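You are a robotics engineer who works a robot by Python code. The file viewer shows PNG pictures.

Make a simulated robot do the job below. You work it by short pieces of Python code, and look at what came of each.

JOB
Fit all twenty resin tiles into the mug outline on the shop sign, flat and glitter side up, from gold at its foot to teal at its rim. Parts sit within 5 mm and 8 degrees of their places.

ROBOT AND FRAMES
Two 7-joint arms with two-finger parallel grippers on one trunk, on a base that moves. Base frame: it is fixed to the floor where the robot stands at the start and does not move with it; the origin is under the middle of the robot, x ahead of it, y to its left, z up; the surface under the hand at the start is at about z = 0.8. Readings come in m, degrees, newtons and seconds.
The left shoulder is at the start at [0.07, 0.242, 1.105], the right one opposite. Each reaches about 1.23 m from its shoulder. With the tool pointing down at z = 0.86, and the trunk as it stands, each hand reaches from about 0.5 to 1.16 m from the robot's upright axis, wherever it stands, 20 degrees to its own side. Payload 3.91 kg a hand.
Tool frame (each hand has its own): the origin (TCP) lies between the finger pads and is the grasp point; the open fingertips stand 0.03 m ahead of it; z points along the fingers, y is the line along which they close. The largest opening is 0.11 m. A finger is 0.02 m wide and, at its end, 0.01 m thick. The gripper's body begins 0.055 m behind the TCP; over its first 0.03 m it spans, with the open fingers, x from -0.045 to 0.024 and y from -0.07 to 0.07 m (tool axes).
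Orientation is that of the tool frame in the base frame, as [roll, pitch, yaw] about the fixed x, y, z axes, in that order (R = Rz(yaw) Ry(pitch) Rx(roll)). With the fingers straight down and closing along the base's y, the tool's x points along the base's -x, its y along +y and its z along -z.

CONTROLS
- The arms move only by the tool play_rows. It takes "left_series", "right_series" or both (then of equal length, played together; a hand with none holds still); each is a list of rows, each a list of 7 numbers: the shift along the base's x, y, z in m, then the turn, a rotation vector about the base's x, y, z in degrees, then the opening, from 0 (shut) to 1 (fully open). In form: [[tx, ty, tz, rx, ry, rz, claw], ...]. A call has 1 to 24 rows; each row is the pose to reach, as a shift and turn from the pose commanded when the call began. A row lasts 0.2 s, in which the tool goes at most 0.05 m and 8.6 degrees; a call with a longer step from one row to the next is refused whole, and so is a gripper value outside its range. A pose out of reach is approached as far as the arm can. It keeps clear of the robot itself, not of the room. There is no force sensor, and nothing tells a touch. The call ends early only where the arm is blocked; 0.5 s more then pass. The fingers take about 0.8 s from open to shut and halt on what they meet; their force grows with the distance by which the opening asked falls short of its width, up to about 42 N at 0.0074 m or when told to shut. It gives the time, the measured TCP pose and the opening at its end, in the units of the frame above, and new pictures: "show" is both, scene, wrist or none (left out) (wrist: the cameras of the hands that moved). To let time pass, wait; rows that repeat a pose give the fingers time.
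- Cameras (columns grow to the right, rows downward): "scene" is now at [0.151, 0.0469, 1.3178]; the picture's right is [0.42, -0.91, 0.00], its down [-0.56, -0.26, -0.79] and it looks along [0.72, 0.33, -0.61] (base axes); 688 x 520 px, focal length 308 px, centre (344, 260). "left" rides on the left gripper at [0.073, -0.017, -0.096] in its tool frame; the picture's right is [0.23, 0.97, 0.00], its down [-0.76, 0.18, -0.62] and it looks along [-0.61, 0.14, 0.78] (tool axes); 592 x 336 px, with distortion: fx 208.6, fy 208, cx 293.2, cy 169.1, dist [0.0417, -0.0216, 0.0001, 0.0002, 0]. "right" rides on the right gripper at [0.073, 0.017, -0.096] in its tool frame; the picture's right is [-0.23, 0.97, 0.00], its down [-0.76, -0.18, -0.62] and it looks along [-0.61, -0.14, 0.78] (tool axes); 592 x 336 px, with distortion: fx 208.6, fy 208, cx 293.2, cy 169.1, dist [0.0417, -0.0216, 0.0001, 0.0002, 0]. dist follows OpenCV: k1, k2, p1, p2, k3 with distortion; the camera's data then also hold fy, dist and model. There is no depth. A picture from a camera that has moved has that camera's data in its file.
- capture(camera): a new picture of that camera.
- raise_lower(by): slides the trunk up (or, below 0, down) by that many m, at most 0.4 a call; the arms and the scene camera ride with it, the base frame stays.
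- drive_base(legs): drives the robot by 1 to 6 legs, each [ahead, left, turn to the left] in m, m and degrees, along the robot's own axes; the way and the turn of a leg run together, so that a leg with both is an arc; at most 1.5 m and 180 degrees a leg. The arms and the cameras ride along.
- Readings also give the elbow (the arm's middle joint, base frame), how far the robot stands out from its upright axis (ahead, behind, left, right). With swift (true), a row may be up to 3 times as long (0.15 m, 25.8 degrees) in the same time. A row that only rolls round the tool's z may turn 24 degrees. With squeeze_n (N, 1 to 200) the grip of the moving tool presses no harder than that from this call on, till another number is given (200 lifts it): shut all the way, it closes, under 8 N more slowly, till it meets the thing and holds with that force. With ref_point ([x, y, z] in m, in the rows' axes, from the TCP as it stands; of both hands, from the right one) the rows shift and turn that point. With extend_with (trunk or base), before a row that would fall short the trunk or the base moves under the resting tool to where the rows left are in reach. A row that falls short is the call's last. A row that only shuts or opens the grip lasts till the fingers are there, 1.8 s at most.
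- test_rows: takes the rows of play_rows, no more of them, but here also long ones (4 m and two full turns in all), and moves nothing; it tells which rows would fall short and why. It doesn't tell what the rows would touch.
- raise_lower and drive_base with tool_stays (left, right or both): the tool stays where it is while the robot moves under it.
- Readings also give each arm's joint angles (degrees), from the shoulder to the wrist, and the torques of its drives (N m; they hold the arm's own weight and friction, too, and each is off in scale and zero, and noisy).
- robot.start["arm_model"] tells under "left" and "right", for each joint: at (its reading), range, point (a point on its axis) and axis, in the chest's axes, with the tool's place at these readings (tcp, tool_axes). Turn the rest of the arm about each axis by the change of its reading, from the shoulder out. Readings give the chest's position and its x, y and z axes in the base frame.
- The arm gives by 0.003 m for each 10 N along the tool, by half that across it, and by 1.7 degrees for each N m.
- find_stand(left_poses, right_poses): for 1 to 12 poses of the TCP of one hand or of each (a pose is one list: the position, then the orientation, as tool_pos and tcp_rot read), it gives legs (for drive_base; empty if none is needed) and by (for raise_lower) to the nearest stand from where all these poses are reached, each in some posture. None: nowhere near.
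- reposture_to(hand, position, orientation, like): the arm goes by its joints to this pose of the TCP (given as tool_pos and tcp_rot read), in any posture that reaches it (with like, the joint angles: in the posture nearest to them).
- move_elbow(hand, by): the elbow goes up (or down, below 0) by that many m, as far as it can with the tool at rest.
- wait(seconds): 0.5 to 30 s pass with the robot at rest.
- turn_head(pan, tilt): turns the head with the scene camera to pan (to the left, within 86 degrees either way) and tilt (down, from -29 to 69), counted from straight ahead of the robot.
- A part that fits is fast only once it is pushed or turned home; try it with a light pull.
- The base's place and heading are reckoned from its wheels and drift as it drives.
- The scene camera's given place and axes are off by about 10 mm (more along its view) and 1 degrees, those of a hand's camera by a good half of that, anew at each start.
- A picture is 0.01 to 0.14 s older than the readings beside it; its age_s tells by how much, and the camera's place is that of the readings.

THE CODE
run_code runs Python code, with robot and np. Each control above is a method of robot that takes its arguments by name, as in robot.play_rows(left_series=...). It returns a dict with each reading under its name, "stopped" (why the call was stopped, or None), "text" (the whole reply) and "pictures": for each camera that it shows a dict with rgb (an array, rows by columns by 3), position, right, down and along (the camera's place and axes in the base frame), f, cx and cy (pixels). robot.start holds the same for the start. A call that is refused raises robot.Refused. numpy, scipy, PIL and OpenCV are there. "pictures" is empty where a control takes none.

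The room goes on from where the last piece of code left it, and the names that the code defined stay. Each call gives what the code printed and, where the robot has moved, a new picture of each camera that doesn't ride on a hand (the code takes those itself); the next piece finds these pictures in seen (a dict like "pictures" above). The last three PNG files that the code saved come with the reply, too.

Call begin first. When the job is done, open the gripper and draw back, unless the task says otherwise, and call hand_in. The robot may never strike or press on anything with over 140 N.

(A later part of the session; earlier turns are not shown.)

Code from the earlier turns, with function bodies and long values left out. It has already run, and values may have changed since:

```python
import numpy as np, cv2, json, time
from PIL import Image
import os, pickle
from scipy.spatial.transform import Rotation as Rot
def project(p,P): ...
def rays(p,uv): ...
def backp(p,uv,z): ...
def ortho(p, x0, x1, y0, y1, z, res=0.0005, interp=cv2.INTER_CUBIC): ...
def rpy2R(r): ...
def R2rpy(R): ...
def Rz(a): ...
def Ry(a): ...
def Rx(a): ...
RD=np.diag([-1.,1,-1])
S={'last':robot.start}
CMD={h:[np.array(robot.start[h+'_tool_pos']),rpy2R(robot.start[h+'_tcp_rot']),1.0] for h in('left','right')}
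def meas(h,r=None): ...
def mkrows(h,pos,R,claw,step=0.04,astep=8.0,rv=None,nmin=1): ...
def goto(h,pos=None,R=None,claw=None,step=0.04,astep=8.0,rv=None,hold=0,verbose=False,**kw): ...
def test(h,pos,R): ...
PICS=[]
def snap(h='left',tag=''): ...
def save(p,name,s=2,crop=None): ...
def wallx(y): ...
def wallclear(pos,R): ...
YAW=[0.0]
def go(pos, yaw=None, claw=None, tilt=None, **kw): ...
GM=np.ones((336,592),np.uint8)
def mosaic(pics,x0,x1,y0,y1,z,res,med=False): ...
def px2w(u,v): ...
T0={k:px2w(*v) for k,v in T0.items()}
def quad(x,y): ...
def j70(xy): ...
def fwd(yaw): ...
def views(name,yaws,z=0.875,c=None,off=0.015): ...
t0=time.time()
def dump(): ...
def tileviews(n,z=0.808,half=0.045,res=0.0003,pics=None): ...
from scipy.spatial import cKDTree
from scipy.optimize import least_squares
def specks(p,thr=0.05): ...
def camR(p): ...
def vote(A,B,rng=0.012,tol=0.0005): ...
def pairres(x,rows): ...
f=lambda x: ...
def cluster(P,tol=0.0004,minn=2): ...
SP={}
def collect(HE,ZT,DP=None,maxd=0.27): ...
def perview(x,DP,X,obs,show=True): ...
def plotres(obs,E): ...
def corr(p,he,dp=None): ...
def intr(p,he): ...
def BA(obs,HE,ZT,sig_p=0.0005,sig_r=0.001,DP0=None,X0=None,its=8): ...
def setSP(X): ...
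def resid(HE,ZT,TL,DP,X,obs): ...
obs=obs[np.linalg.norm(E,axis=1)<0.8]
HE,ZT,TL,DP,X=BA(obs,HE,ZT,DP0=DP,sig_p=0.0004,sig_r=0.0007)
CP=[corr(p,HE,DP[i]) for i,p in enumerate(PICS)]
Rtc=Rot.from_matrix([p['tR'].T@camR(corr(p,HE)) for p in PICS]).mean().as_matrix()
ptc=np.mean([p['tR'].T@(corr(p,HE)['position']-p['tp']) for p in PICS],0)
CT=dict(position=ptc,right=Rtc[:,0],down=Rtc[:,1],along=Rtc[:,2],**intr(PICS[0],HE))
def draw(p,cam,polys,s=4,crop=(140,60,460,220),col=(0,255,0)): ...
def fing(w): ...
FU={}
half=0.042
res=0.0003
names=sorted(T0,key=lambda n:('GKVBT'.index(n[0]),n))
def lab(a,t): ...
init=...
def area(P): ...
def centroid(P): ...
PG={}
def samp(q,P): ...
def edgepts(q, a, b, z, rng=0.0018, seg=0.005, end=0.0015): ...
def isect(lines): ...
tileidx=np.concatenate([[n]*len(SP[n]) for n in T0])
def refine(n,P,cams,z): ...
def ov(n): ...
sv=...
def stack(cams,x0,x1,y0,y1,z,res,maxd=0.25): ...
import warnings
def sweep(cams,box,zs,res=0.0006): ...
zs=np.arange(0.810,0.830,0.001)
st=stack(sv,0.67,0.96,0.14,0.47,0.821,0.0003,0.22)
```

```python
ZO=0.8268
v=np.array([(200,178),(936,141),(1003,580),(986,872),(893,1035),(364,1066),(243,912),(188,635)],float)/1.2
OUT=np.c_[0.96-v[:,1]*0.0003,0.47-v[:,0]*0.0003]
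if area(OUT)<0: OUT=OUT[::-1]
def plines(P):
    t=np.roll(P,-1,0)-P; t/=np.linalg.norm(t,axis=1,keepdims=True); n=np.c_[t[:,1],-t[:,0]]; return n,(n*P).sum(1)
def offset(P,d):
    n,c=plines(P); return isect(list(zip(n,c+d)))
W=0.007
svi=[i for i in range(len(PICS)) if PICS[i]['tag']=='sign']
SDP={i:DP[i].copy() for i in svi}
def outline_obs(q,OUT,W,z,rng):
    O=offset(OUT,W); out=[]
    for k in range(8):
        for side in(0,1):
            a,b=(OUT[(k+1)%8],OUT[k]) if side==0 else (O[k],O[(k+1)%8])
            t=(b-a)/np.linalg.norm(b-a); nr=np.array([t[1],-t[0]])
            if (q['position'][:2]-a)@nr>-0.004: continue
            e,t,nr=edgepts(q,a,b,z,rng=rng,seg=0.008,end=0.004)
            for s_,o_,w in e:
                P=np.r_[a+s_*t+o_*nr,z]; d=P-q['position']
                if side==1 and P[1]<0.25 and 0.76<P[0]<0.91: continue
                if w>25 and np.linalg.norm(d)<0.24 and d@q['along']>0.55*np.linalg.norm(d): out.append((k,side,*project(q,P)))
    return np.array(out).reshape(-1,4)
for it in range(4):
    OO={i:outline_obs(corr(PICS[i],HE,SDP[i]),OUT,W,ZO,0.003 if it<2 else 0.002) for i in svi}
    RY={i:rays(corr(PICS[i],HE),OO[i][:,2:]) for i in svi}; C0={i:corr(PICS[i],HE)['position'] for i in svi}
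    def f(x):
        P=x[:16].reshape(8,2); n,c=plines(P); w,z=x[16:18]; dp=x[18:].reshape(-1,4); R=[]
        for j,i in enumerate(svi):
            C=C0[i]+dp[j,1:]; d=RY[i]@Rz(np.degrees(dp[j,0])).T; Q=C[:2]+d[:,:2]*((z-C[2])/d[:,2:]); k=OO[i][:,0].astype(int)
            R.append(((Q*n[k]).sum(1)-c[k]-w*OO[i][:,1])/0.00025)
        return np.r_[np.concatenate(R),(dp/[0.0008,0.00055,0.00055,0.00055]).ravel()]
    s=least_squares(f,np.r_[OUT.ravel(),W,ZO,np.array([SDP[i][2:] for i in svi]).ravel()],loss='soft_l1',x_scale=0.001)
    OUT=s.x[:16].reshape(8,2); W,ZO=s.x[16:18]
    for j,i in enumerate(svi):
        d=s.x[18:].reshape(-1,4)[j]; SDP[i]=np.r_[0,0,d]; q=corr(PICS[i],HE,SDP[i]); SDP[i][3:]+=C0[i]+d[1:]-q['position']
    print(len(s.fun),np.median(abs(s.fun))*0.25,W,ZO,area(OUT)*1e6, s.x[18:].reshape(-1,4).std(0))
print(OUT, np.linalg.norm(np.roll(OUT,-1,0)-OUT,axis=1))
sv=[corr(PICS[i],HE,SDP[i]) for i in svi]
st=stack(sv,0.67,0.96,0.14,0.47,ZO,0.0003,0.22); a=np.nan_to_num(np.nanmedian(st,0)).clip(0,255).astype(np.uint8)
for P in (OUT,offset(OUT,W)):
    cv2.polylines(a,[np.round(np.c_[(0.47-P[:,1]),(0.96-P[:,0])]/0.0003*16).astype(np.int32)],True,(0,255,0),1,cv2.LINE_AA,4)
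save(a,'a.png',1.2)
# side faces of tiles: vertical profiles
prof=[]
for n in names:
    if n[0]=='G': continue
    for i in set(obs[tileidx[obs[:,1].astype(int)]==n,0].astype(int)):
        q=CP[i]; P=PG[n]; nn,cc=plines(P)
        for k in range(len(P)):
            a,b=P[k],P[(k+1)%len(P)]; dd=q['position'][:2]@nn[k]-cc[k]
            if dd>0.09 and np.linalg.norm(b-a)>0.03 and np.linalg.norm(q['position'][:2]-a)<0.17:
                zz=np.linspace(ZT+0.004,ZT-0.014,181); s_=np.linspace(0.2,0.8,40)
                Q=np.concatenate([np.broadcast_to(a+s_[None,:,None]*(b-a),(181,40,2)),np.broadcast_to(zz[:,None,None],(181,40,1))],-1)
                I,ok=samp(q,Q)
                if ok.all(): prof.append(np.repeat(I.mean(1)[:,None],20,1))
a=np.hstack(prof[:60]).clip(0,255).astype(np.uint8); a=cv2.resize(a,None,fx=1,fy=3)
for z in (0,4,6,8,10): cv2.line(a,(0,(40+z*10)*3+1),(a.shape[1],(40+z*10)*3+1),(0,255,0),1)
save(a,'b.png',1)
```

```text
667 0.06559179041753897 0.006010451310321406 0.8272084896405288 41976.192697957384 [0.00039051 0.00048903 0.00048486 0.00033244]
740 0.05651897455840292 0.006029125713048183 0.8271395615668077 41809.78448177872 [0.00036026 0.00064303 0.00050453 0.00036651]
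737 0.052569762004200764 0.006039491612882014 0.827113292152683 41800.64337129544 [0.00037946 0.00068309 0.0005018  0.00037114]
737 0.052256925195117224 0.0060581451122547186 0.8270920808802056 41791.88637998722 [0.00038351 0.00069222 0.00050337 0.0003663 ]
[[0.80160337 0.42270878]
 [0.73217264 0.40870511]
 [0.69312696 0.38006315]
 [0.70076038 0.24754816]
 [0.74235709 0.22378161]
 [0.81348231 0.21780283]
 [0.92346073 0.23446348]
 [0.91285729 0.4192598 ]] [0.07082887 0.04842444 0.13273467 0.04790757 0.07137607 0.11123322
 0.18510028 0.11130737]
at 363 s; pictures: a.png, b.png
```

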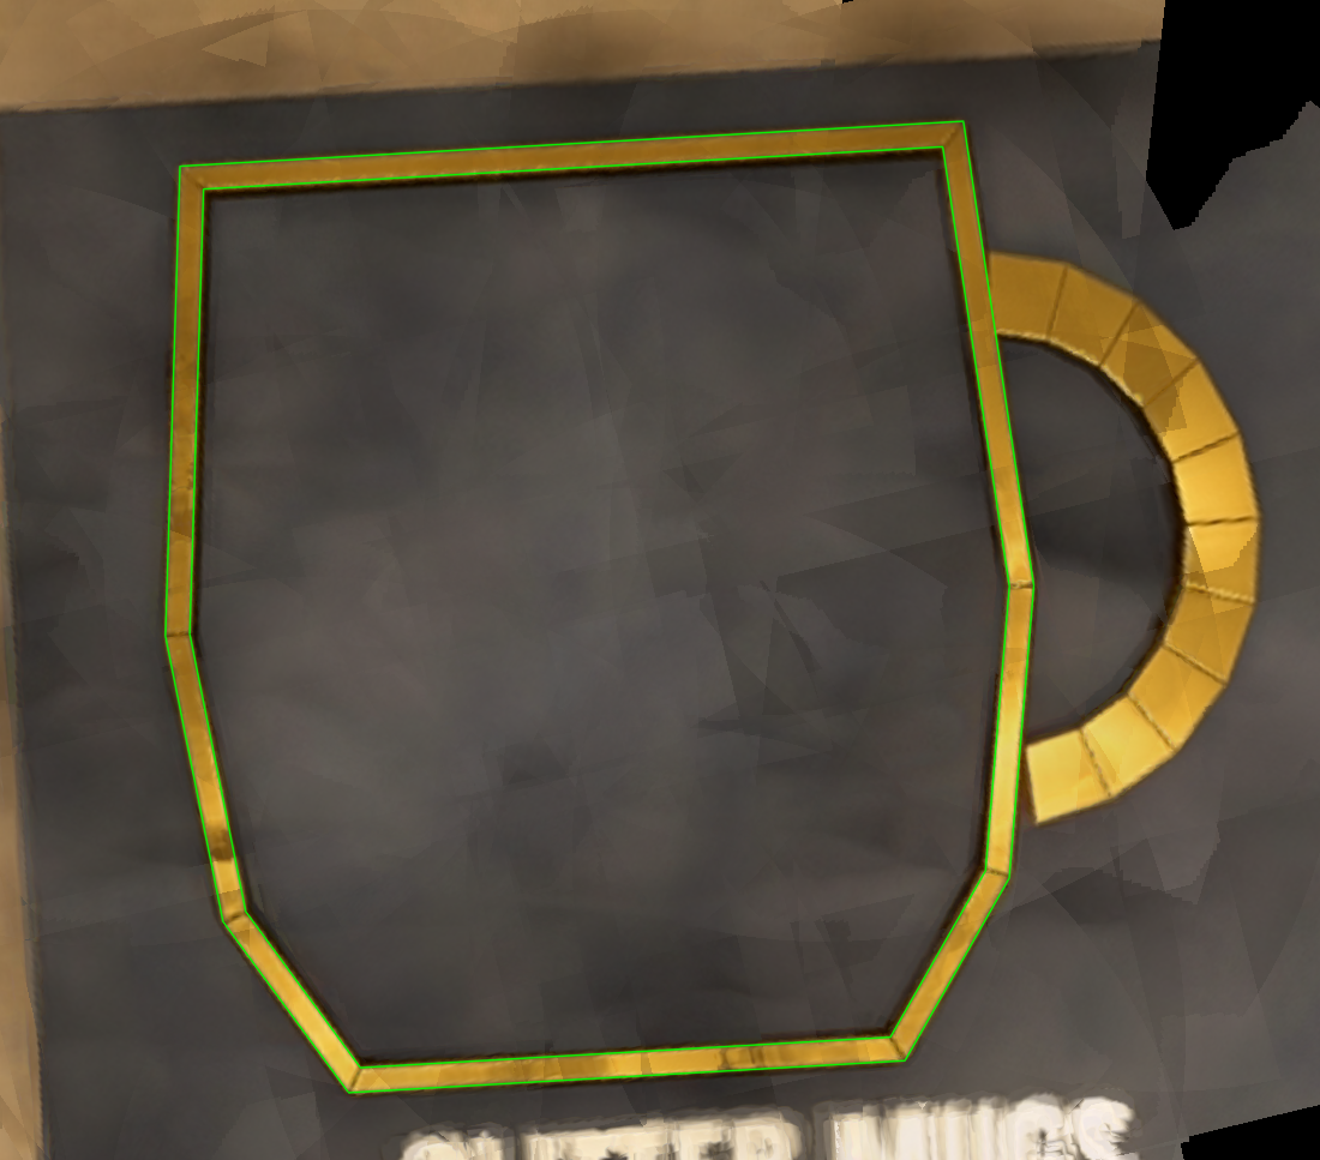

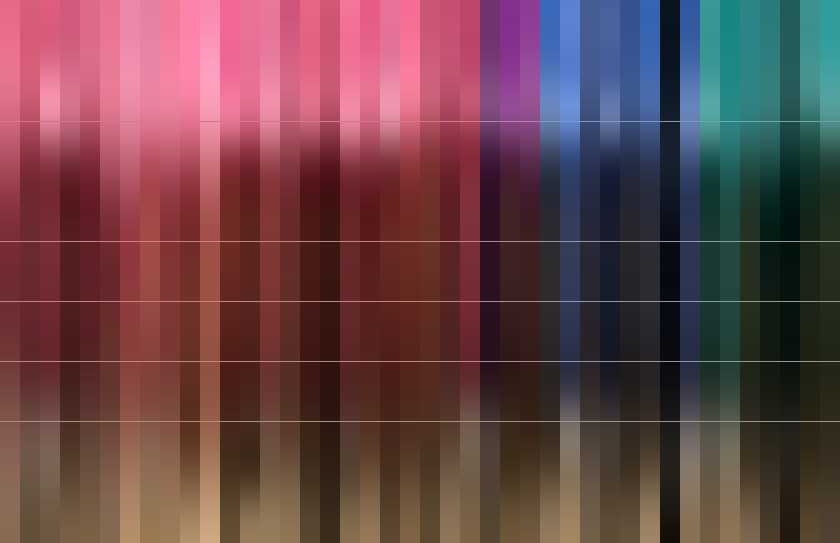

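```python
CEN={n:centroid(PG[n]) for n in names}
LP={n:PG[n]-CEN[n] for n in names}
CELL={n:offset(LP[n],0.00085) for n in names}
BND=offset(OUT,-0.0004)
def r2(a): return np.array([[np.cos(a),-np.sin(a)],[np.sin(a),np.cos(a)]])
def tf(P,x): return P@r2(x[2]).T+x[:2]
def sep(A,B):
    nA,cA=plines(A); nB,cB=plines(B)
    return max(((B@nA.T).min(0)-cA).max(),((A@nB.T).min(0)-cB).max())
nB_,cB_=plines(BND)
def outside(A): return (A@nB_.T-cB_).max()
def edges(P): return [(P[i],P[(i+1)%len(P)]) for i in range(len(P))]
EL={n:[np.linalg.norm(b-a) for a,b in edges(CELL[n])] for n in names}
def align(n,k,a,b):
    # put edge k of tile n on b->a
    p,q=edges(CELL[n])[k]; th=np.arctan2(*(a-b)[::-1])-np.arctan2(*(q-p)[::-1]); return np.r_[(a+b)/2-r2(th)@((p+q)/2),th]
def openedges(st):
    E=[(n,a,b) for n,x in st.items() for a,b in edges(tf(CELL[n],x))]; out=[]
    A=np.array([e[1] for e in E]); B=np.array([e[2] for e in E])
    for n,a,b in E:
        if np.linalg.norm(a-b)<0.016: continue
        if (np.minimum(a@nB_.T-cB_,b@nB_.T-cB_)>-0.003).any(): continue
        if (np.maximum(np.linalg.norm(A-b,axis=1),np.linalg.norm(B-a,axis=1))<0.005).any(): continue
        out.append((a,b))
    return out
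def cands(st,a,b,PL):
    L=np.linalg.norm(a-b); out=[]
    for n in names:
        if n in st: continue
        for k,l in enumerate(EL[n]):
            if abs(l-L)<0.003:
                x=align(n,k,a,b); P=tf(CELL[n],x)
                if outside(P)<0.0025 and all(sep(P,Q)>-0.0022 for Q in PL if np.linalg.norm(Q.mean(0)-x[:2])<0.09): out.append((abs(l-L),n,x))
    return sorted(out,key=lambda c:c[0])
best=[{}]; cnt=[0]; sols=[]
def dfs(st):
    cnt[0]+=1
    if len(st)>len(best[0]): best[0]=dict(st)
    if len(st)==20: sols.append(dict(st)); return
    if time.time()-t0>100: return
    PL=[tf(CELL[n],x) for n,x in st.items()]; C=[cands(st,a,b,PL) for a,b in openedges(st)]
    if not C: return
    nz=sum(len(c)==0 for c in C)
    if nz>1: return
    C=[c for c in C if c]
    if not C: return
    for _,n,x in min(C,key=len):
        st[n]=x; dfs(st); del st[n]
        if sols: return
def ang(P,i): 
    u=P[i-1]-P[i]; v=P[(i+1)%len(P)]-P[i]; return np.degrees(np.arccos(u@v/np.linalg.norm(u)/np.linalg.norm(v)))
t0=time.time()
for ci in (6,7,2,3):
    for n in names:
        if n[0]!=('T' if ci>5 else 'G'): continue
        for k in range(len(CELL[n])):
            if abs(ang(CELL[n],k)-ang(BND,ci))<2.5:
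                p,q=edges(CELL[n])[k]; a,b=edges(BND)[ci]; th=np.arctan2(*(b-a)[::-1])-np.arctan2(*(q-p)[::-1])
                best[0]={}; dfs({n:np.r_[a-r2(th)@p,th]}); print(ci,n,k,round(ang(CELL[n],k),1),round(ang(BND,ci),1),len(best[0]),cnt[0])
                if sols: break
        if sols: break
    if sols: break
COL={'G':(220,170,40),'K':(240,90,140),'V':(140,50,170),'B':(40,90,200),'T':(30,160,160)}
def w2i(P): return np.round(np.c_[(0.47-P[:,1]),(0.96-P[:,0])]/0.0003*16).astype(np.int32)
def drawsol(st,extra=[]):
    a=np.full((970,950,3),50,np.uint8); cv2.polylines(a,[w2i(OUT)],True,(255,220,0),1,cv2.LINE_AA,4)
    for n,x in st.items():
        cv2.fillPoly(a,[w2i(tf(LP[n],x))],COL[n[0]],cv2.LINE_AA,4); cv2.putText(a,n,tuple(int(v) for v in w2i(x[None,:2])[0]//16-[15,-5]),0,0.7,(255,255,255),2)
    for P in extra: cv2.polylines(a,[w2i(P)],True,(255,255,255),1,cv2.LINE_AA,4)
    return a
save(drawsol(sols[0] if sols else best[0]),'a.png',1)
```

```text
6 T2 1 95.1 95.3 11 41
6 T4 0 95.5 95.3 5 98
7 T2 1 95.1 95.1 6 111
7 T4 0 95.5 95.1 20 131
at 363 s; pictures: a.png
```

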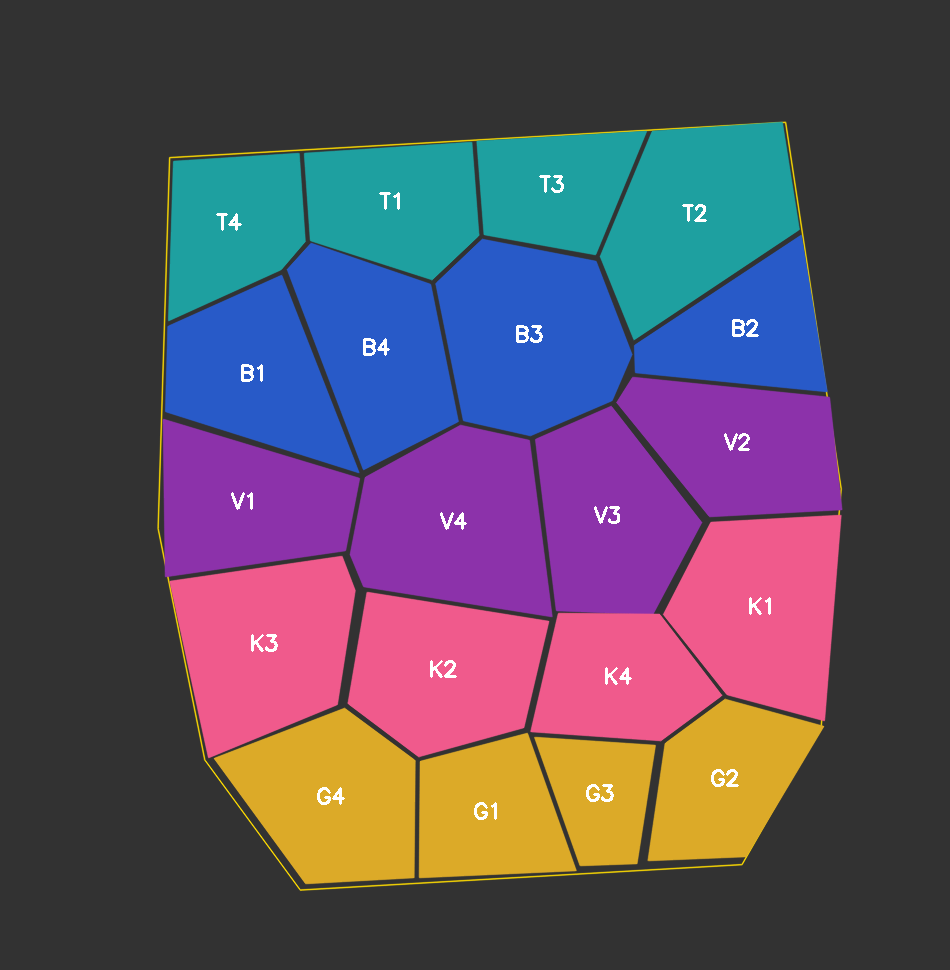

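```python
SOL={n:x.copy() for n,x in sols[0].items()}
def itf(P,x): return (P-x[:2])@r2(x[2])
def addv(n,pw):
    P=PG[n]; q=itf(pw,SOL[n])+CEN[n]; nn,cc=plines(P); k=np.argmax(nn@q-cc); q=q-nn[k]*(nn[k]@q-cc[k]-0.0005)
    PG[n]=np.insert(P,k+1,q,0)
addv('V1',OUT[0]); addv('V2',OUT[5])
print(np.round(tf(LP['B3'],SOL['B3']),4), np.round(tf(LP['B2'],SOL['B2']),4))
Pb=tf(LP['B3'],SOL['B3']); k=np.argmin(Pb[:,1]); P=PG['B3']; 
a=P[k]+(P[k-1]-P[k])/np.linalg.norm(P[k-1]-P[k])*0.005; b=P[k]+(P[(k+1)%7]-P[k])/np.linalg.norm(P[(k+1)%7]-P[k])*0.004
PG['B3']=np.vstack([P[:k],a,b,P[k+1:]])
for n in ('V1','V2','B3'):
    vs=[i for i in set(obs[tileidx[obs[:,1].astype(int)]==n,0].astype(int)) if np.linalg.norm(CP[i]['position']-np.r_[T0[n],ZT])<0.25]
    for it in range(4): PG[n],info=refine(n,PG[n],[CP[i] for i in vs],ZT)
    P=PG[n]; print(n,round(area(P)*1e6),np.round(np.linalg.norm(np.roll(P,-1,0)-P,axis=1)*1000,1),[round(ang(P,i)) for i in range(len(P))]); LP[n]=P-CEN[n]
def contacts(SOL):
    C=[]
    for n in names:
        A=tf(LP[n],SOL[n]); nA,cA=plines(A)
        for k,(a,b) in enumerate(edges(A)):
            for m in names+['out']:
                if m!='out' and m<=n: continue
                B=OUT[::-1] if m=='out' else tf(LP[m],SOL[m]); nB,cB=plines(B)
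                for l,(c,d) in enumerate(edges(B)):
                    t=(d-c)/np.linalg.norm(d-c); mid=(a+b)/2
                    if nA[k]@nB[l]<-0.985 and abs(mid@nB[l]-cB[l])<0.004 and 0<(mid-c)@t<np.linalg.norm(d-c): C.append((n,k,m,l))
    return C
CT_=contacts(SOL); print(len(CT_))
def gaps(S_,C):
    g=[]
    for n,k,m,l in C:
        a,b=edges(tf(LP[n],S_[n]))[k]; nB,cB=plines(OUT[::-1] if m=='out' else tf(LP[m],S_[m])); g.append([a@nB[l]-cB[l],b@nB[l]-cB[l]])
    return np.array(g)
isout=np.array([c[2]=='out' for c in CT_]); wl=np.array([min(1,np.linalg.norm(np.subtract(*edges(LP[c[0]])[c[1]]))/0.025) for c in CT_])
def f(x):
    S_={n:x[3*i:3*i+3] for i,n in enumerate(names)}
    return ((gaps(S_,CT_)-np.where(isout,x[-1],x[-2])[:,None])*wl[:,None]).ravel()*1e4
s=least_squares(f,np.r_[np.concatenate([SOL[n] for n in names]),0.0016,0.001],loss='soft_l1',x_scale=np.r_[[0.001,0.001,0.03]*20,0.001,0.001])
SOL={n:s.x[3*i:3*i+3].copy() for i,n in enumerate(names)}
g=gaps(SOL,CT_); print(s.x[-2:],np.std(s.fun)/10,g[isout].min(),g[~isout].min(),g.max())
save(drawsol(SOL),'a.png',1)
save(np.hstack([ov(n) for n in ('V1','V2','B3')]),'b.png',1.8)
pickle.dump(dict(HE=HE,ZT=ZT,PG=PG,SP=SP,CEN=CEN,SOL=SOL,OUT=OUT,ZO=ZO),open('model.pkl','wb'))
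for n in names: print(n,np.round(CEN[n],4),np.round(SOL[n][:2],4),round((np.degrees(SOL[n][2])+180)%360-180,1))
```

```text
[[0.8296 0.311 ]
 [0.8401 0.2866]
 [0.8538 0.2806]
 [0.8817 0.2914]
 [0.8884 0.3254]
 [0.875  0.3393]
 [0.8341 0.3311]] [[0.8896 0.2298]
 [0.8564 0.2797]
 [0.8485 0.2795]
 [0.8426 0.2221]]
V1 1935 [52.5 21.9 61.1 33.6 13.4] [93, 110, 96, 74, 168]
V2 2018 [11.6 22.2 58.9  9.  44.  39.4] [91, 173, 105, 116, 109, 126]
B3 2534 [26.7 11.1  6.4 26.8 34.7 19.2 41.8 20.5] [144, 137, 160, 155, 122, 125, 123, 114]
60
[0.00163365 0.00130767] 0.12458790597182887 0.001021615810954779 0.000965449844678723 0.0027913096803129367
G1 [0.5155 0.489 ] [0.7157 0.3248] -170.4
G2 [0.5396 0.2632] [0.7245 0.2549] -143.3
G3 [ 0.5383 -0.0352] [0.7201 0.2909] -142.9
G4 [ 0.6859 -0.0134] [0.72   0.3717] 6.5
K1 [0.906  0.6354] [0.7762 0.2432] 133.6
K2 [0.7908 0.5522] [0.7582 0.3385] 2.9
K3 [0.7019 0.5832] [0.7666 0.3903] 37.3
K4 [ 0.5507 -0.1454] [0.755  0.2868] -70.7
V1 [0.7801 0.782 ] [0.809 0.396] -5.5
V2 [0.5366 0.7601] [0.8254 0.2494] 136.0
V3 [0.5543 0.5976] [0.8041 0.2877] -124.0
V4 [0.5116 0.3957] [0.8023 0.3336] 84.4
B1 [0.6838 0.7174] [0.8471 0.3937] -66.6
B2 [0.5462 0.1654] [0.8596 0.2473] -142.6
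B3 [0.5444 0.057 ] [0.8585 0.3113] 95.3
B4 [ 0.7952 -0.0466] [0.8543 0.3573] -145.3
T1 [0.8114 0.6657] [0.8984 0.3517] 173.2
T2 [ 0.6531 -0.1388] [0.8942 0.2612] 179.4
T3 [0.7725 0.0445] [0.9031 0.3038] -75.1
T4 [0.9113 0.0475] [0.8923 0.4005] -133.6
at 363 s; pictures: a.png, b.png
```

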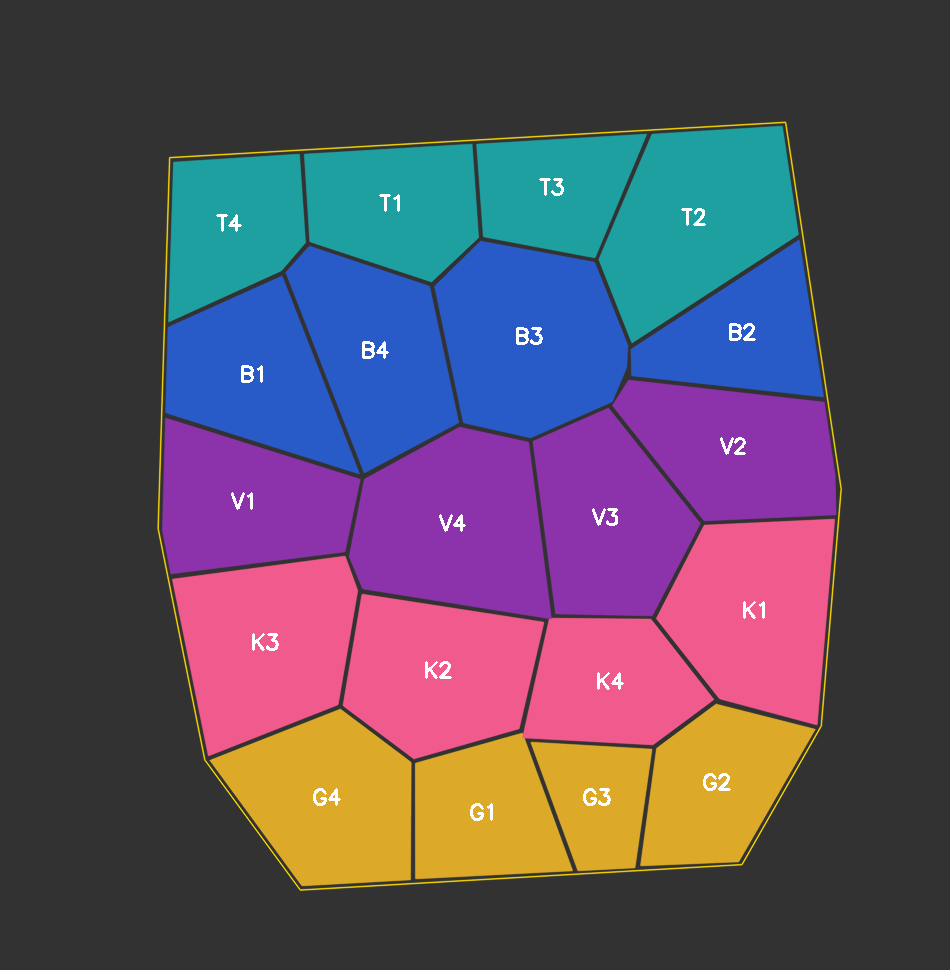

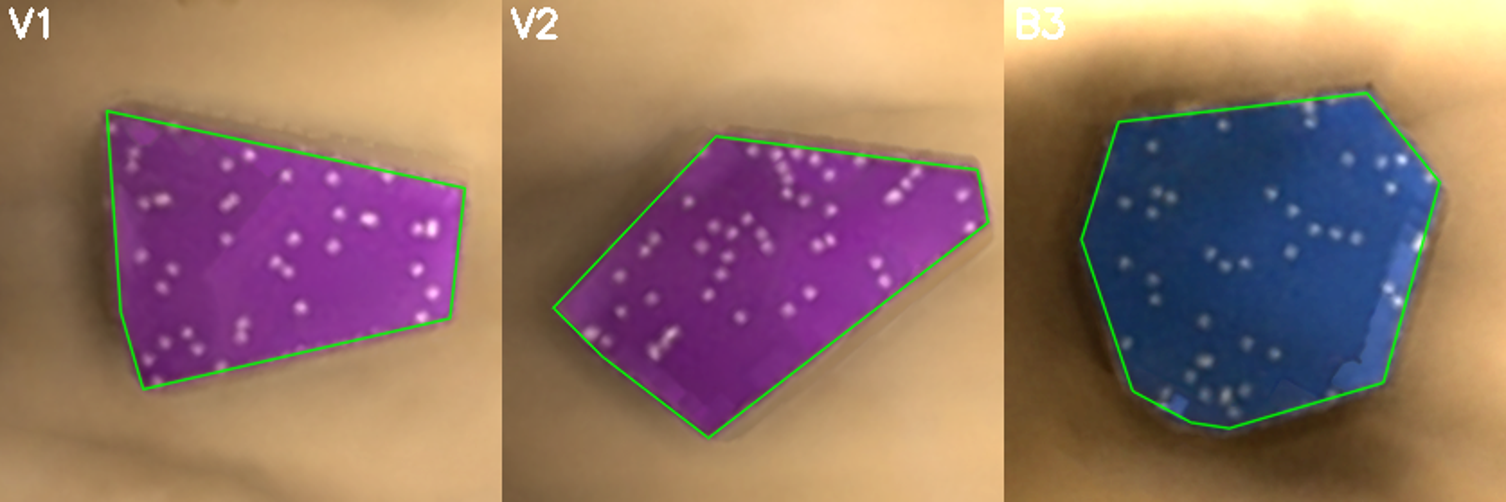

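```python
SPL={n:SP[n]-CEN[n] for n in names}
POSE={n:np.r_[CEN[n],0.0] for n in names}; ZN={n:ZT for n in names}
def cam_at(tp,tR):
    R=tR@Rtc; q=dict(CT); q['position']=tp+tR@ptc; q['right'],q['down'],q['along']=R.T; return q
def tool_of(q):
    tR=camR(q)@Rtc.T; return q['position']-tR@ptc,tR
def pert(tp,tR,d): return tp+d[3:6],Rot.from_rotvec(d[:3]).as_matrix()@tR
def look(tag='look'):
    r=robot.capture(camera='left'); p=dict(r['pictures']['left']); p['tag']=tag; p['w']=S['last']['left_width']
    p['tp'],p['tR']=tool_of(corr(p,HE)); p['sp']=specks(p,0.035); return p
def match_tile(q,sp,n,pose,z,rng=0.004):
    Wd=tf(SPL[n],pose); w=backp(q,sp,z)[:,:2]; k=np.nonzero(np.linalg.norm(w-pose[:2],axis=1)<0.047)[0]
    if len(k)<5: return None
    d,cn=vote(Wd,w[k],rng,0.0005)
    if cn<6: return None
    dd,j=cKDTree(w[k]+d).query(Wd); a=np.nonzero(dd<0.0006)[0]
    return a,sp[k[j[a]]]
def locate_table(p,ns):
    q=cam_at(p['tp'],p['tR']); P=[];U=[]
    for n in ns:
        if np.linalg.norm(POSE[n][:2]-p['tp'][:2])>0.18: continue
        m=match_tile(q,p['sp'],n,POSE[n],ZN[n])
        if m is not None and len(m[0])>=8: P.append(np.c_[tf(SPL[n],POSE[n])[m[0]],np.full(len(m[0]),ZN[n])]); U.append(m[1])
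    P=np.vstack(P);U=np.vstack(U)
    f=lambda d: np.r_[((project(cam_at(*pert(p['tp'],p['tR'],d)),P)-U)/0.15).ravel(),d[:3]/0.0005,d[3:]/0.001]
    s=least_squares(f,np.zeros(6),loss='soft_l1',x_scale=0.001)
    return (*pert(p['tp'],p['tR'],s.x),len(P))
def yawof(R): return np.degrees(np.arctan2(-R[1,0],-R[0,0]))
go([0.70,0.59,0.90],0); b=np.array([0.712,0.585,0.865]); go(b,0,hold=2)
for d in [(0,0,0),None,None,(0.5,0,0),(1,0,0),(1,0.5,0),(1,1,0),(0,1,0),(0,0,0),(0,0,-2),(0,0,-5),(0,0,-10),None,(0,0,-10)]:
    if d is None: r=robot.wait(seconds=0.5); S['last']=r
    else: r=go(b+np.array(d)/1000,0,hold=1)
    p=look(); tp,tR,k=locate_table(p,names)
    print(d,'read',np.round((meas('left')[0]-b)*1000,1),'pic',np.round((p['tp']-b)*1000,1),'vis',np.round((tp-b)*1000,2),round(yawof(tR),2),k,r['clock'],r['chest position'])
```

```text
(0, 0, 0) read [2.6 0.1 1. ] pic [ 3.5 -1.1  1.6] vis [ 2.74 -0.4   1.58] -0.09 64 366.7 [0.0088, 0.0012, 1.127]
None read [2.8 0.1 0.9] pic [ 3.7 -1.1  1.5] vis [ 2.89 -0.38  1.45] -0.1 61 367.2 [0.0089, 0.0012, 1.127]
None read [2.8 0.1 0.9] pic [ 3.7 -1.1  1.5] vis [ 2.87 -0.37  1.46] -0.1 60 367.7 [0.0089, 0.0012, 1.127]
(0.5, 0, 0) read [ 1.5 -0.7  0.7] pic [ 3.  -0.6  0.4] vis [ 2.98 -0.85  0.58] -0.05 64 368.2 [0.0089, 0.0012, 1.127]
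(1, 0, 0) read [ 1.5 -0.8  0.7] pic [ 2.8 -0.6  0.4] vis [ 2.95 -0.89  0.57] -0.05 63 368.7 [0.0089, 0.0012, 1.127]
(1, 0.5, 0) read [ 1.7 -0.8 -0.2] pic [ 3.7 -0.8 -0.4] vis [ 2.93 -0.08 -0.29] -0.04 63 369.3 [0.0089, 0.0012, 1.127]
(1, 1, 0) read [2.5 1.  1.7] pic [ 2.6 -0.4  0.7] vis [2.8  0.89 0.16] -0.07 57 369.8 [0.0089, 0.0012, 1.127]
(0, 1, 0) read [ 0.4  1.6 -0.8] pic [1.7 2.3 0.4] vis [ 1.62  1.53 -0.72] -0.04 60 370.3 [0.0089, 0.0012, 1.127]
(0, 0, 0) read [ 0.8 -0.7 -0.1] pic [ 1.2 -0.9 -0.8] vis [ 1.63 -0.1  -0.5 ] -0.05 56 370.8 [0.0089, 0.0012, 1.127]
(0, 0, -2) read [ 0.5 -0.6 -2.2] pic [ 1.   0.1 -2.5] vis [ 1.52 -0.53 -2.33] -0.06 56 371.3 [0.0089, 0.0012, 1.127]
(0, 0, -5) read [-0.1 -1.  -5.8] pic [ 1.4 -1.2 -6.2] vis [ 1.45 -0.38 -5.39] -0.07 57 372.0 [0.0089, 0.0012, 1.127]
(0, 0, -10) read [ -0.8   0.5 -10.2] pic [  1.6   1.5 -11.2] vis [  1.4    0.17 -10.65] -0.07 48 372.6 [0.009, 0.0013, 1.127]
None read [-0.8  0.5 -9.8] pic [  1.6   1.4 -10.8] vis [  1.36   0.09 -10.21] -0.09 50 373.1 [0.0089, 0.0012, 1.127]
(0, 0, -10) read [-0.8  0.5 -9.8] pic [  1.6   1.4 -10.8] vis [  1.38   0.1  -10.18] -0.08 48 373.5 [0.0089, 0.0012, 1.127]
at 374 s; pictures: scene
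```

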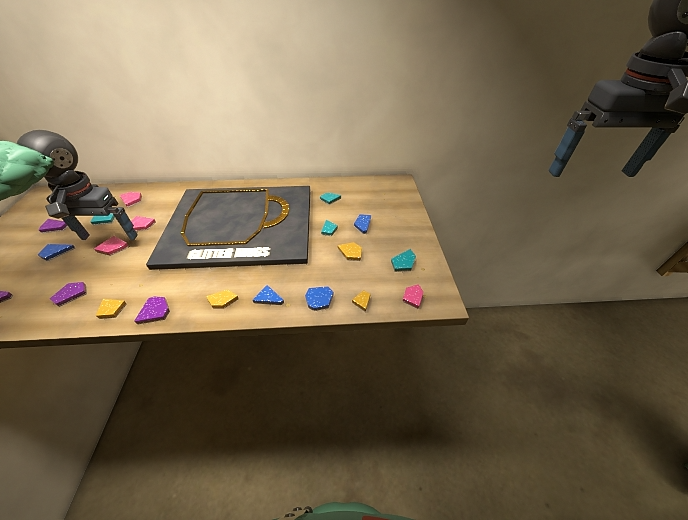

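```python
go([0.68,0.5,0.92],0)
gv=[CP[i] for i in range(len(PICS)) if PICS[i]['tag'] in('grid',) and PICS[i]['tp'][0]>0.78]
o=mosaic([dict(q) for q in gv if q['tp'][0]>0.85],0.85,1.06,-0.2,0.9,0.8037,0.0008)
for y in np.arange(-0.2,0.9,0.05): cv2.circle(o,(int((0.9-y)/0.0008),int((1.06-wallx(y))/0.0008)),2,(255,0,0),-1)
Image.fromarray(o).save('a.png')
def grasps(n):
    P=LP[n]; nn,cc=plines(P); out=[]
    for k,(a,b) in enumerate(edges(P)):
        nr=nn[k]; t=np.array([-nr[1],nr[0]]); sa,sb=a@t,b@t; j=np.argmin(P@nr); v=P[j]; sv=v@t; w=cc[k]-v@nr
        # angles between the far pad and the two edges at the far vertex
        w1=np.degrees(np.arccos(-nn[j]@nr)); w2=np.degrees(np.arccos(-nn[j-1]@nr))
        bst=None
        for s in np.arange(sv-0.006,sv+0.0061,0.0005):
            lo,hi=max(sa,s-0.01),min(sb,s+0.01); m=min(sv-lo,hi-sv)
            sc=min(m,0.007)-0.25*abs(s)
            if bst is None or sc>bst[0]: bst=(sc,s,m)
        _,s,m=bst
        out.append(dict(n=n,k=k,c=t*s+nr*(cc[k]-w/2),alpha=np.degrees(np.arctan2(nr[1],nr[0])),w=w,m=m,s=s,wedge=(round(w1),round(w2))))
    return out
def wrap(a): return (a+180)%360-180
GR={}
for n in names:
    GR[n]=[g for g in grasps(n) if g['m']>0.001]
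    for g in GR[n]:
        th=np.degrees(SOL[n][2])
        print(n,g['k'],'w %.1f margin %.1f off %.1f'%(g['w']*1e3,g['m']*1e3,g['s']*1e3),g['wedge'],'pick/place yaw',[(round(wrap(g['alpha']+d)),round(wrap(g['alpha']+d+th))) for d in(-90,90)])
```

```text
G1 1 w 46.9 margin 2.6 off 10.6 (20, 87) pick/place yaw [(170, 0), (-10, -180)]
G1 2 w 41.6 margin 7.0 off 9.7 (12, 73) pick/place yaw [(-96, 93), (84, -87)]
G1 3 w 44.9 margin 7.0 off -8.0 (73, 20) pick/place yaw [(11, -160), (-169, 20)]
G2 2 w 47.3 margin 4.6 off 0.2 (35, 17) pick/place yaw [(-124, 93), (56, -87)]
G2 3 w 38.1 margin 9.5 off -0.2 (22, 23) pick/place yaw [(-67, 150), (113, -30)]
G3 0 w 37.3 margin 7.0 off 1.7 (6, 67) pick/place yaw [(50, -93), (-130, 87)]
G3 1 w 33.2 margin 7.0 off -5.6 (67, 28) pick/place yaw [(163, 20), (-17, -160)]
G3 3 w 36.0 margin 3.2 off 8.2 (28, 85) pick/place yaw [(-45, 172), (135, -8)]
G4 0 w 51.9 margin 7.0 off 2.1 (18, 40) pick/place yaw [(87, 93), (-93, -87)]
G4 2 w 49.0 margin 4.0 off -3.0 (40, 17) pick/place yaw [(-133, -127), (47, 53)]
G4 4 w 48.1 margin 7.0 off 2.6 (17, 37) pick/place yaw [(30, 36), (-150, -144)]
K1 0 w 61.3 margin 7.0 off -13.4 (82, 18) pick/place yaw [(139, -87), (-41, 93)]
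K1 2 w 60.2 margin 7.0 off -4.6 (55, 43) pick/place yaw [(-95, 38), (85, -142)]
K1 3 w 60.8 margin 7.0 off 12.1 (18, 80) pick/place yaw [(-59, 75), (121, -105)]
K1 4 w 50.6 margin 7.0 off -1.1 (43, 22) pick/place yaw [(42, 175), (-138, -5)]
K2 2 w 54.9 margin 4.0 off 11.9 (3, 86) pick/place yaw [(164, 167), (-16, -13)]
K2 3 w 46.1 margin 7.0 off 0.5 (24, 28) pick/place yaw [(-102, -99), (78, 81)]
K3 0 w 53.1 margin 7.0 off -15.9 (80, 14) pick/place yaw [(74, 111), (-106, -69)]
K3 1 w 55.1 margin 6.0 off 10.7 (21, 73) pick/place yaw [(133, 170), (-47, -10)]
K3 3 w 53.7 margin 3.8 off 15.4 (14, 86) pick/place yaw [(-120, -83), (60, 97)]
K3 4 w 53.6 margin 7.0 off -7.6 (9, 21) pick/place yaw [(-26, 11), (154, -169)]
K4 1 w 53.2 margin 8.0 off -0.1 (51, 40) pick/place yaw [(58, -13), (-122, 167)]
K4 2 w 37.6 margin 2.9 off 4.7 (3, 49) pick/place yaw [(157, 87), (-23, -93)]
K4 4 w 51.9 margin 4.3 off 0.1 (49, 51) pick/place yaw [(-71, -142), (109, 38)]
V1 0 w 46.6 margin 4.5 off -15.3 (81, 25) pick/place yaw [(103, 97), (-77, -83)]
V1 2 w 44.1 margin 7.0 off 12.3 (25, 62) pick/place yaw [(-102, -108), (78, 72)]
V1 3 w 58.7 margin 7.0 off -5.1 (74, 10) pick/place yaw [(4, -2), (-176, 178)]
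V2 2 w 39.1 margin 7.0 off 4.0 (9, 45) pick/place yaw [(128, -96), (-52, 84)]
V2 4 w 50.1 margin 5.1 off 1.1 (45, 30) pick/place yaw [(-97, 39), (83, -141)]
V3 0 w 62.1 margin 9.5 off 0.1 (39, 25) pick/place yaw [(58, -66), (-122, 114)]
V3 1 w 46.4 margin 7.0 off 1.4 (31, 35) pick/place yaw [(132, 8), (-48, -172)]
V3 2 w 61.9 margin 9.5 off -0.2 (25, 50) pick/place yaw [(-147, 89), (33, -91)]
V3 3 w 55.6 margin 1.3 off 4.6 (35, 39) pick/place yaw [(-83, 153), (97, -27)]
V3 4 w 50.7 margin 5.7 off -8.1 (50, 31) pick/place yaw [(-17, -141), (163, 39)]
V4 0 w 57.5 margin 7.0 off -1.8 (15, 18) pick/place yaw [(103, -173), (-77, 7)]
V4 2 w 63.4 margin 3.3 off -6.0 (69, 38) pick/place yaw [(-146, -61), (34, 119)]
V4 5 w 52.3 margin 7.0 off -0.3 (38, 4) pick/place yaw [(-3, 81), (177, -99)]
B1 1 w 49.3 margin 8.5 off 0.1 (42, 51) pick/place yaw [(139, 72), (-41, -108)]
B1 2 w 47.2 margin 10.0 off -0.2 (51, 23) pick/place yaw [(-92, -159), (88, 21)]
B1 3 w 63.4 margin 3.2 off -10.5 (87, 42) pick/place yaw [(1, -66), (-179, 114)]
B2 0 w 43.4 margin 7.0 off -7.1 (66, 40) pick/place yaw [(86, -57), (-94, 123)]
B2 2 w 46.0 margin 7.0 off 10.5 (40, 75) pick/place yaw [(-134, 84), (46, -96)]
B2 3 w 55.7 margin 7.0 off -3.8 (75, 7) pick/place yaw [(-29, -171), (151, 9)]
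B3 0 w 59.7 margin 8.5 off -0.2 (21, 34) pick/place yaw [(19, 114), (-161, -66)]
B3 4 w 54.9 margin 7.0 off -2.7 (34, 2) pick/place yaw [(164, -100), (-16, 80)]
B3 5 w 61.7 margin 5.4 off -0.0 (23, 21) pick/place yaw [(-141, -45), (39, 135)]
B3 6 w 52.9 margin 7.0 off 5.1 (10, 15) pick/place yaw [(-83, 12), (97, -168)]
B4 1 w 68.6 margin 1.1 off 0.1 (54, 20) pick/place yaw [(103, -42), (-77, 138)]
B4 2 w 38.5 margin 7.0 off -9.7 (50, 9) pick/place yaw [(167, 21), (-13, -159)]
B4 3 w 67.6 margin 7.0 off 0.1 (20, 46) pick/place yaw [(-97, 118), (83, -62)]
T1 0 w 50.4 margin 2.3 off -2.8 (68, 0) pick/place yaw [(11, -176), (-169, 4)]
T1 1 w 40.3 margin 7.0 off -6.6 (40, 22) pick/place yaw [(100, -87), (-80, 93)]
T1 3 w 42.8 margin 1.5 off 10.1 (22, 68) pick/place yaw [(-102, 72), (78, -108)]
T2 0 w 60.1 margin 1.2 off -1.4 (13, 32) pick/place yaw [(9, -172), (-171, 8)]
T2 2 w 51.9 margin 7.0 off -5.0 (32, 34) pick/place yaw [(158, -23), (-22, 157)]
T2 4 w 48.9 margin 7.0 off -0.2 (34, 30) pick/place yaw [(-56, 123), (124, -57)]
T3 2 w 45.7 margin 7.0 off 0.7 (27, 64) pick/place yaw [(-128, 157), (52, -23)]
T3 3 w 35.8 margin 7.0 off -8.0 (64, 14) pick/place yaw [(-12, -87), (168, 93)]
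T4 0 w 40.1 margin 7.0 off 1.3 (6, 39) pick/place yaw [(132, -2), (-48, 178)]
T4 1 w 42.7 margin 7.0 off -5.1 (64, 21) pick/place yaw [(-112, 114), (68, -66)]
T4 2 w 45.5 margin 3.5 off 0.1 (39, 46) pick/place yaw [(-87, 139), (93, -41)]
at 375 s; pictures: scene, a.png
```

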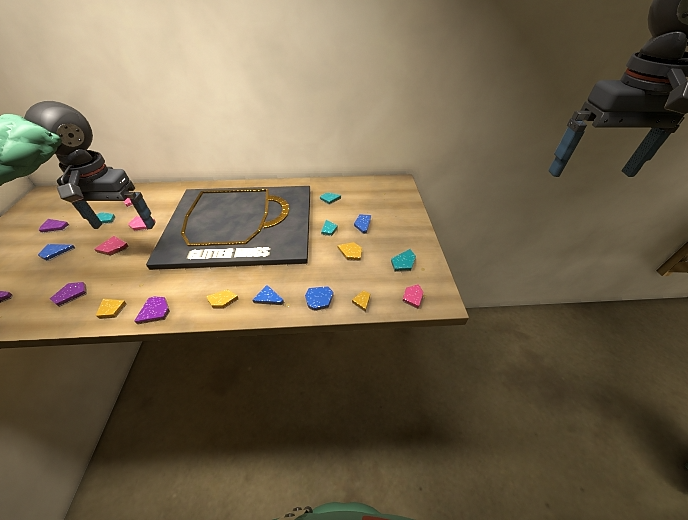

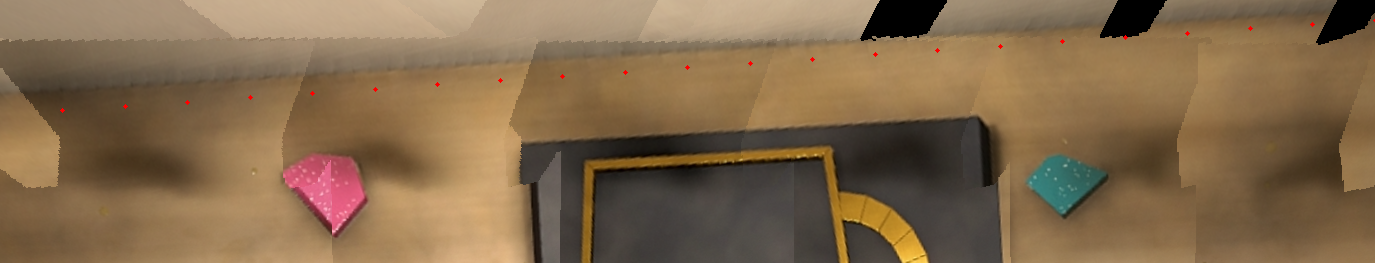

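```python
def wallx(y): return 1.038-0.061*y
SIGN=np.array([[0.625,0.468],[0.647,0.095],[0.953,0.112],[0.933,0.485]])
if area(SIGN)<0: SIGN=SIGN[::-1]
def fingerpolys(c,yaw,w,extra=0.0):
    f=fwd(yaw); y=np.array([-f[1],f[0]]); out=[]
    for sg in(1,-1):
        P=np.array([c+f*a+y*sg*b for a,b in[(-0.0105,w/2),(0.0105,w/2),(0.0105,w/2+0.011+extra),(-0.0105,w/2+0.011+extra)]]); out.append(P if area(P)>0 else P[::-1])
    return out
def unwrap_yaw(y,xy,prefer=0):
    j=j70(xy); c=[y+360*k for k in(-1,0,1) if abs(j+y+360*k)<160]
    return min(c,key=lambda v:abs(v-prefer)) if c else None
def options(n,placed):
    out=[]
    for g in grasps(n):
        if g['m']<0.002: continue
        for d in(-90,90):
            pc=tf(g['c'],POSE[n]); qc=tf(g['c'],SOL[n])
            y1=unwrap_yaw(wrap(g['alpha']+d+np.degrees(POSE[n][2])),pc); y2=unwrap_yaw(wrap(g['alpha']+d+np.degrees(SOL[n][2])),qc)
            if y1 is None or y2 is None: continue
            c1=wallclear(np.r_[pc,0.84],Rz(y1)@RD); c2=wallclear(np.r_[qc,0.86],Rz(y2)@RD)
            if min(c1,c2)<0.014: continue
            F=fingerpolys(pc,y1,g['w'],0.012)
            if min(sep(f,Q) for f in F for Q in [SIGN]+[tf(LP[m],POSE[m]) for m in names if m!=n and m not in placed])<0.003: continue
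            F=fingerpolys(qc,y2,g['w'],0.004)
            over=any(sep(f,tf(LP[m],SOL[m]))<0.001 for f in F for m in placed); rim=any(outside(f)>0 for f in F)
            cost=max(0,0.007-g['m'])*1000*1.0+abs(g['s'])*1000*0.35+(3 if over else 2 if rim else 0)+abs(y2)/150
            out.append((round(cost,1),dict(g,y1=y1,y2=y2,over=over,rim=rim,c1=c1,c2=c2)))
    return sorted(out,key=lambda o:o[0])
ORDER=['G4','G1','G2','G3','K3','K2','K1','K4','V1','V4','V2','V3','B1','B4','B2','B3','T4','T2','T1','T3']
for i,n in enumerate(ORDER):
    print(n,[(c,g['k'],round(g['y1']),round(g['y2']),round(g['m']*1e3,1),round(g['s']*1e3),'over' if g['over'] else 'rim' if g['rim'] else 'free') for c,g in options(n,ORDER[:i])[:3]])
BODY=np.ones((336,592),np.uint8)
cv2.fillPoly(BODY,[np.array([(30,336),(95,232),(92,200),(115,163),(160,165),(205,174),(375,203),(447,214),(460,218),(492,268),(535,336)])],0)
def handmask(w,extra=None):
    m=BODY.copy()
    for sg in(1,-1):
        for P in ([[x,sg*y,z] for x in(-0.0112,0.0112) for y in(w/2-0.0007,w/2+0.0115) for z in(0.031,0.0)],[[x,sg*y,z] for x in(-0.0125,0.0125) for y in(w/2-0.0007,w/2+0.021) for z in(0.012,-0.055)]):
            cv2.fillConvexPoly(m,cv2.convexHull(np.round(project(CT,np.array(P))).astype(np.int32)),0)
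    if extra is not None: cv2.fillConvexPoly(m,cv2.convexHull(np.round(project(CT,extra)).astype(np.int32)),0)
    return m
def look(tag='look'):
    r=robot.capture(camera='left'); p=dict(r['pictures']['left']); p['tag']=tag; p['w']=S['last']['left_width']
    p['tp'],p['tR']=tool_of(corr(p,HE)); p['mask']=handmask(p['w']); p['sp']=specks(p,0.03); return p
def nudge(dp,dyaw=0,hold=2,**kw):
    return go(CMD['left'][0]+np.asarray(dp),YAW[0]+dyaw,hold=hold,minclear=0.006,**kw)
ZSAFE=0.895
def travel(xy,yaw,claw=None):
    p0=CMD['left'][0].copy()
    if p0[2]<ZSAFE-0.001: go([p0[0],p0[1],ZSAFE],minclear=0.006)
    z=CMD['left'][0][2]
    a=np.array([min(p0[0],wallx(p0[1])-0.14),p0[1],z]); b=np.array([min(xy[0],wallx(xy[1])-0.14),xy[1],ZSAFE])
    if a[0]<p0[0]: go(a,minclear=0.006)
    go(b,yaw,claw,step=0.04,astep=8.0)
    if b[0]<xy[0]: go([xy[0],xy[1],ZSAFE],minclear=0.008)
PLACED=[]
def approach(n,g,depth=0.0042):
    c=tf(g['c'],POSE[n]); travel(c,g['y1'],min(1,(g['w']+0.014)/0.11))
    zg=ZN[n]-depth+0.03
    go([c[0],c[1],zg+0.016],hold=2,minclear=0.008)
    for it,dz in enumerate([0.005,0,0,0,0,0]):
        p=look(); tp,tR,k=locate_table(p,[m for m in names if m not in PLACED] if n not in PLACED else PLACED)
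        e=np.r_[c,zg+dz]-tp; ey=wrap(g['y1']-yawof(tR)); print('  pick err',np.round(e*1000,2),round(ey,2),k)
        if it>1 and abs(e[2])<0.0004 and np.abs(e[:2]).max()<0.001: break
        nudge(e*(1 if it<2 else 0.8),ey if it==0 else 0,step=0.006)
    return p,tp,tR
n='G4'; g=options(n,[])[0][1]; p,tp,tR=approach(n,g)
a=p['rgb'].copy(); a[p['mask']==0]//=2; save(a,'a.png'); save(draw(p,cam_at(tp,tR),[np.c_[tf(LP[n],POSE[n]),np.full(len(LP[n]),ZT)]],crop=(180,60,420,220),s=5),'b.png',1)
print(S['last']['text'])
```

```text
G4 [(np.float64(3.1), 4, 30, 36, np.float64(7.0), 3, 'rim'), (np.float64(3.3), 0, -93, -87, np.float64(7.0), 2, 'rim'), (np.float64(3.9), 4, -150, -144, np.float64(7.0), 3, 'rim')]
G1 [(np.float64(5.9), 3, -169, 20, np.float64(7.0), -8, 'over'), (np.float64(6.0), 2, -96, 93, np.float64(7.0), 10, 'rim'), (np.float64(6.0), 2, 84, -87, np.float64(7.0), 10, 'rim')]
G2 [(np.float64(3.5), 3, -67, -210, np.float64(9.5), 0, 'rim'), (np.float64(5.0), 2, 56, -87, np.float64(4.6), 0, 'rim'), (np.float64(5.1), 2, -124, 93, np.float64(4.6), 0, 'rim')]
G3 [(np.float64(4.2), 0, 50, -93, np.float64(7.0), 2, 'over'), (np.float64(4.2), 0, -130, 87, np.float64(7.0), 2, 'over'), (np.float64(5.1), 1, -197, 20, np.float64(7.0), -6, 'over')]
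K3 [(np.float64(4.7), 4, -26, 11, np.float64(7.0), -8, 'rim'), (np.float64(6.8), 1, -47, -10, np.float64(6.0), 11, 'rim'), (np.float64(8.0), 1, 133, -190, np.float64(6.0), 11, 'rim')]
K2 [(np.float64(3.7), 3, 78, 81, np.float64(7.0), 0, 'over'), (np.float64(3.8), 3, -102, -99, np.float64(7.0), 0, 'over'), (np.float64(10.2), 2, -16, -13, np.float64(4.0), 12, 'over')]
K1 [(np.float64(3.9), 2, -95, 38, np.float64(7.0), -5, 'rim'), (np.float64(4.6), 2, 85, -142, np.float64(7.0), -5, 'rim'), (np.float64(8.0), 3, 121, -105, np.float64(7.0), 12, 'over')]
K4 [(np.float64(4.3), 1, -122, -193, np.float64(8.0), 0, 'over'), (np.float64(6.0), 4, -251, 38, np.float64(4.3), 0, 'over'), (np.float64(6.7), 4, -71, -142, np.float64(4.3), 0, 'over')]
V1 [(np.float64(3.8), 3, 4, -2, np.float64(7.0), -5, 'rim'), (np.float64(7.8), 2, 78, 72, np.float64(7.0), 12, 'over'), (np.float64(8.0), 2, -102, -108, np.float64(7.0), 12, 'over')]
V4 [(np.float64(3.7), 0, -77, 7, np.float64(7.0), -2, 'over'), (np.float64(3.7), 5, -3, 81, np.float64(7.0), 0, 'over'), (np.float64(3.8), 5, -183, -99, np.float64(7.0), 0, 'over')]
V2 [(np.float64(5.0), 2, 128, -96, np.float64(7.0), 4, 'over'), (np.float64(5.0), 2, -52, 84, np.float64(7.0), 4, 'over'), (np.float64(5.5), 4, -97, 39, np.float64(5.1), 1, 'over')]
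V3 [(np.float64(3.5), 0, 58, -66, np.float64(9.5), 0, 'over'), (np.float64(3.6), 1, 132, 8, np.float64(7.0), 1, 'over'), (np.float64(3.7), 2, -147, 89, np.float64(9.5), 0, 'over')]
B1 [(np.float64(3.2), 2, 88, 21, np.float64(10.0), 0, 'over'), (np.float64(3.5), 1, 139, 72, np.float64(8.5), 0, 'over'), (np.float64(3.8), 1, -41, -108, np.float64(8.5), 0, 'over')]
B4 [(np.float64(3.5), 3, 83, -62, np.float64(7.0), 0, 'over'), (np.float64(3.8), 3, -97, 118, np.float64(7.0), 0, 'over'), (np.float64(6.6), 2, -193, 21, np.float64(7.0), -10, 'over')]
B2 [(np.float64(4.4), 3, -209, 9, np.float64(7.0), -4, 'over'), (np.float64(5.5), 3, -29, -171, np.float64(7.0), -4, 'over'), (np.float64(7.2), 2, -134, 84, np.float64(7.0), 10, 'over')]
B3 [(np.float64(3.5), 0, -161, -66, np.float64(8.5), 0, 'over'), (np.float64(3.8), 0, 19, 114, np.float64(8.5), 0, 'over'), (np.float64(4.5), 4, -16, 80, np.float64(7.0), -3, 'over')]
T4 [(np.float64(4.7), 0, -48, -182, np.float64(7.0), 1, 'over'), (np.float64(5.2), 1, 68, -66, np.float64(7.0), -5, 'over'), (np.float64(5.5), 1, -112, 114, np.float64(7.0), -5, 'over')]
T2 [(np.float64(3.4), 4, -236, -57, np.float64(7.0), 0, 'over'), (np.float64(4.9), 2, -202, -23, np.float64(7.0), -5, 'over')]
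T1 [(np.float64(5.9), 1, 100, -87, np.float64(7.0), -7, 'over'), (np.float64(5.9), 1, -80, 93, np.float64(7.0), -7, 'over'), (np.float64(8.7), 0, -169, 4, np.float64(2.3), -3, 'over')]
T3 [(np.float64(3.4), 2, 52, -23, np.float64(7.0), 1, 'over'), (np.float64(6.4), 3, -12, -87, np.float64(7.0), -8, 'over'), (np.float64(6.4), 3, -192, 93, np.float64(7.0), -8, 'over')]
left at [ 0.6843 -0.0201  0.8933] err mm [-0.8 -3.1 -1.7] deg [ 0.36 -0.02 -0.02] w 0.0615 j [77.1, 27.9, -78.5, 109.8, 80.3, -98.9, 109.9]
left at [ 0.6846 -0.0165  0.8522] err mm [-0.5  0.5 -3.1] deg [-0.04 -0.14 -0.03] w 0.0615 j [74.4, 28.4, -79.8, 109.7, 77.4, -96.7, 109.1]
  pick err [ 0.6  -1.15 -8.7 ] 0.07 58
  pick err [-0.71  0.59 -6.41] 0.05 56
  pick err [-0.25 -0.76  0.04] 0.07 50
clock: 381.1
left_tool_pos: [0.6844, -0.0174, 0.8381]
left_tcp_rot: [-179.9, 0.1, -150.1]
left_width: 0.0615
left_joint angles: [73.6, 28.4, -80.3, 109.3, 76.4, -96.1, 108.8]
left_joint torques: [49.75, 0.51, 19.64, 0.44, -0.02, -0.39, -0.21]
left_elbow: [0.5459, 0.4676, 0.9893]
right_tool_pos: [0.5994, -0.4039, 1.1]
right_tcp_rot: [-180.0, -0.1, 179.9]
right_width: 0.1099
right_joint angles: [91.0, 72.5, -69.9, 122.2, -78.5, 107.4, -128.5]
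right_joint torques: [26.53, 0.54, 12.74, -6.91, -0.36, -0.36, 0.52]
right_elbow: [0.2658, -0.7493, 1.1397]
left joints allow a turn about the tool's z of: [280.0, -70.0]
trunk travel left (down, up): [-0.57, 0.37]
robot x, y, heading: [-0.0017, -0.0001, 0.1]
stands out: [0.736, 0.27, 0.545, 0.84]
chest position: [0.0103, -0.0025, 1.1217]
chest axes: [[1.0, 0.0, -0.0087], [0.0, 1.0, 0.0028], [0.0087, -0.0028, 1.0]]
head pan, tilt: [0.0, 44.9]
at 381 s; pictures: scene, a.png, b.png
```

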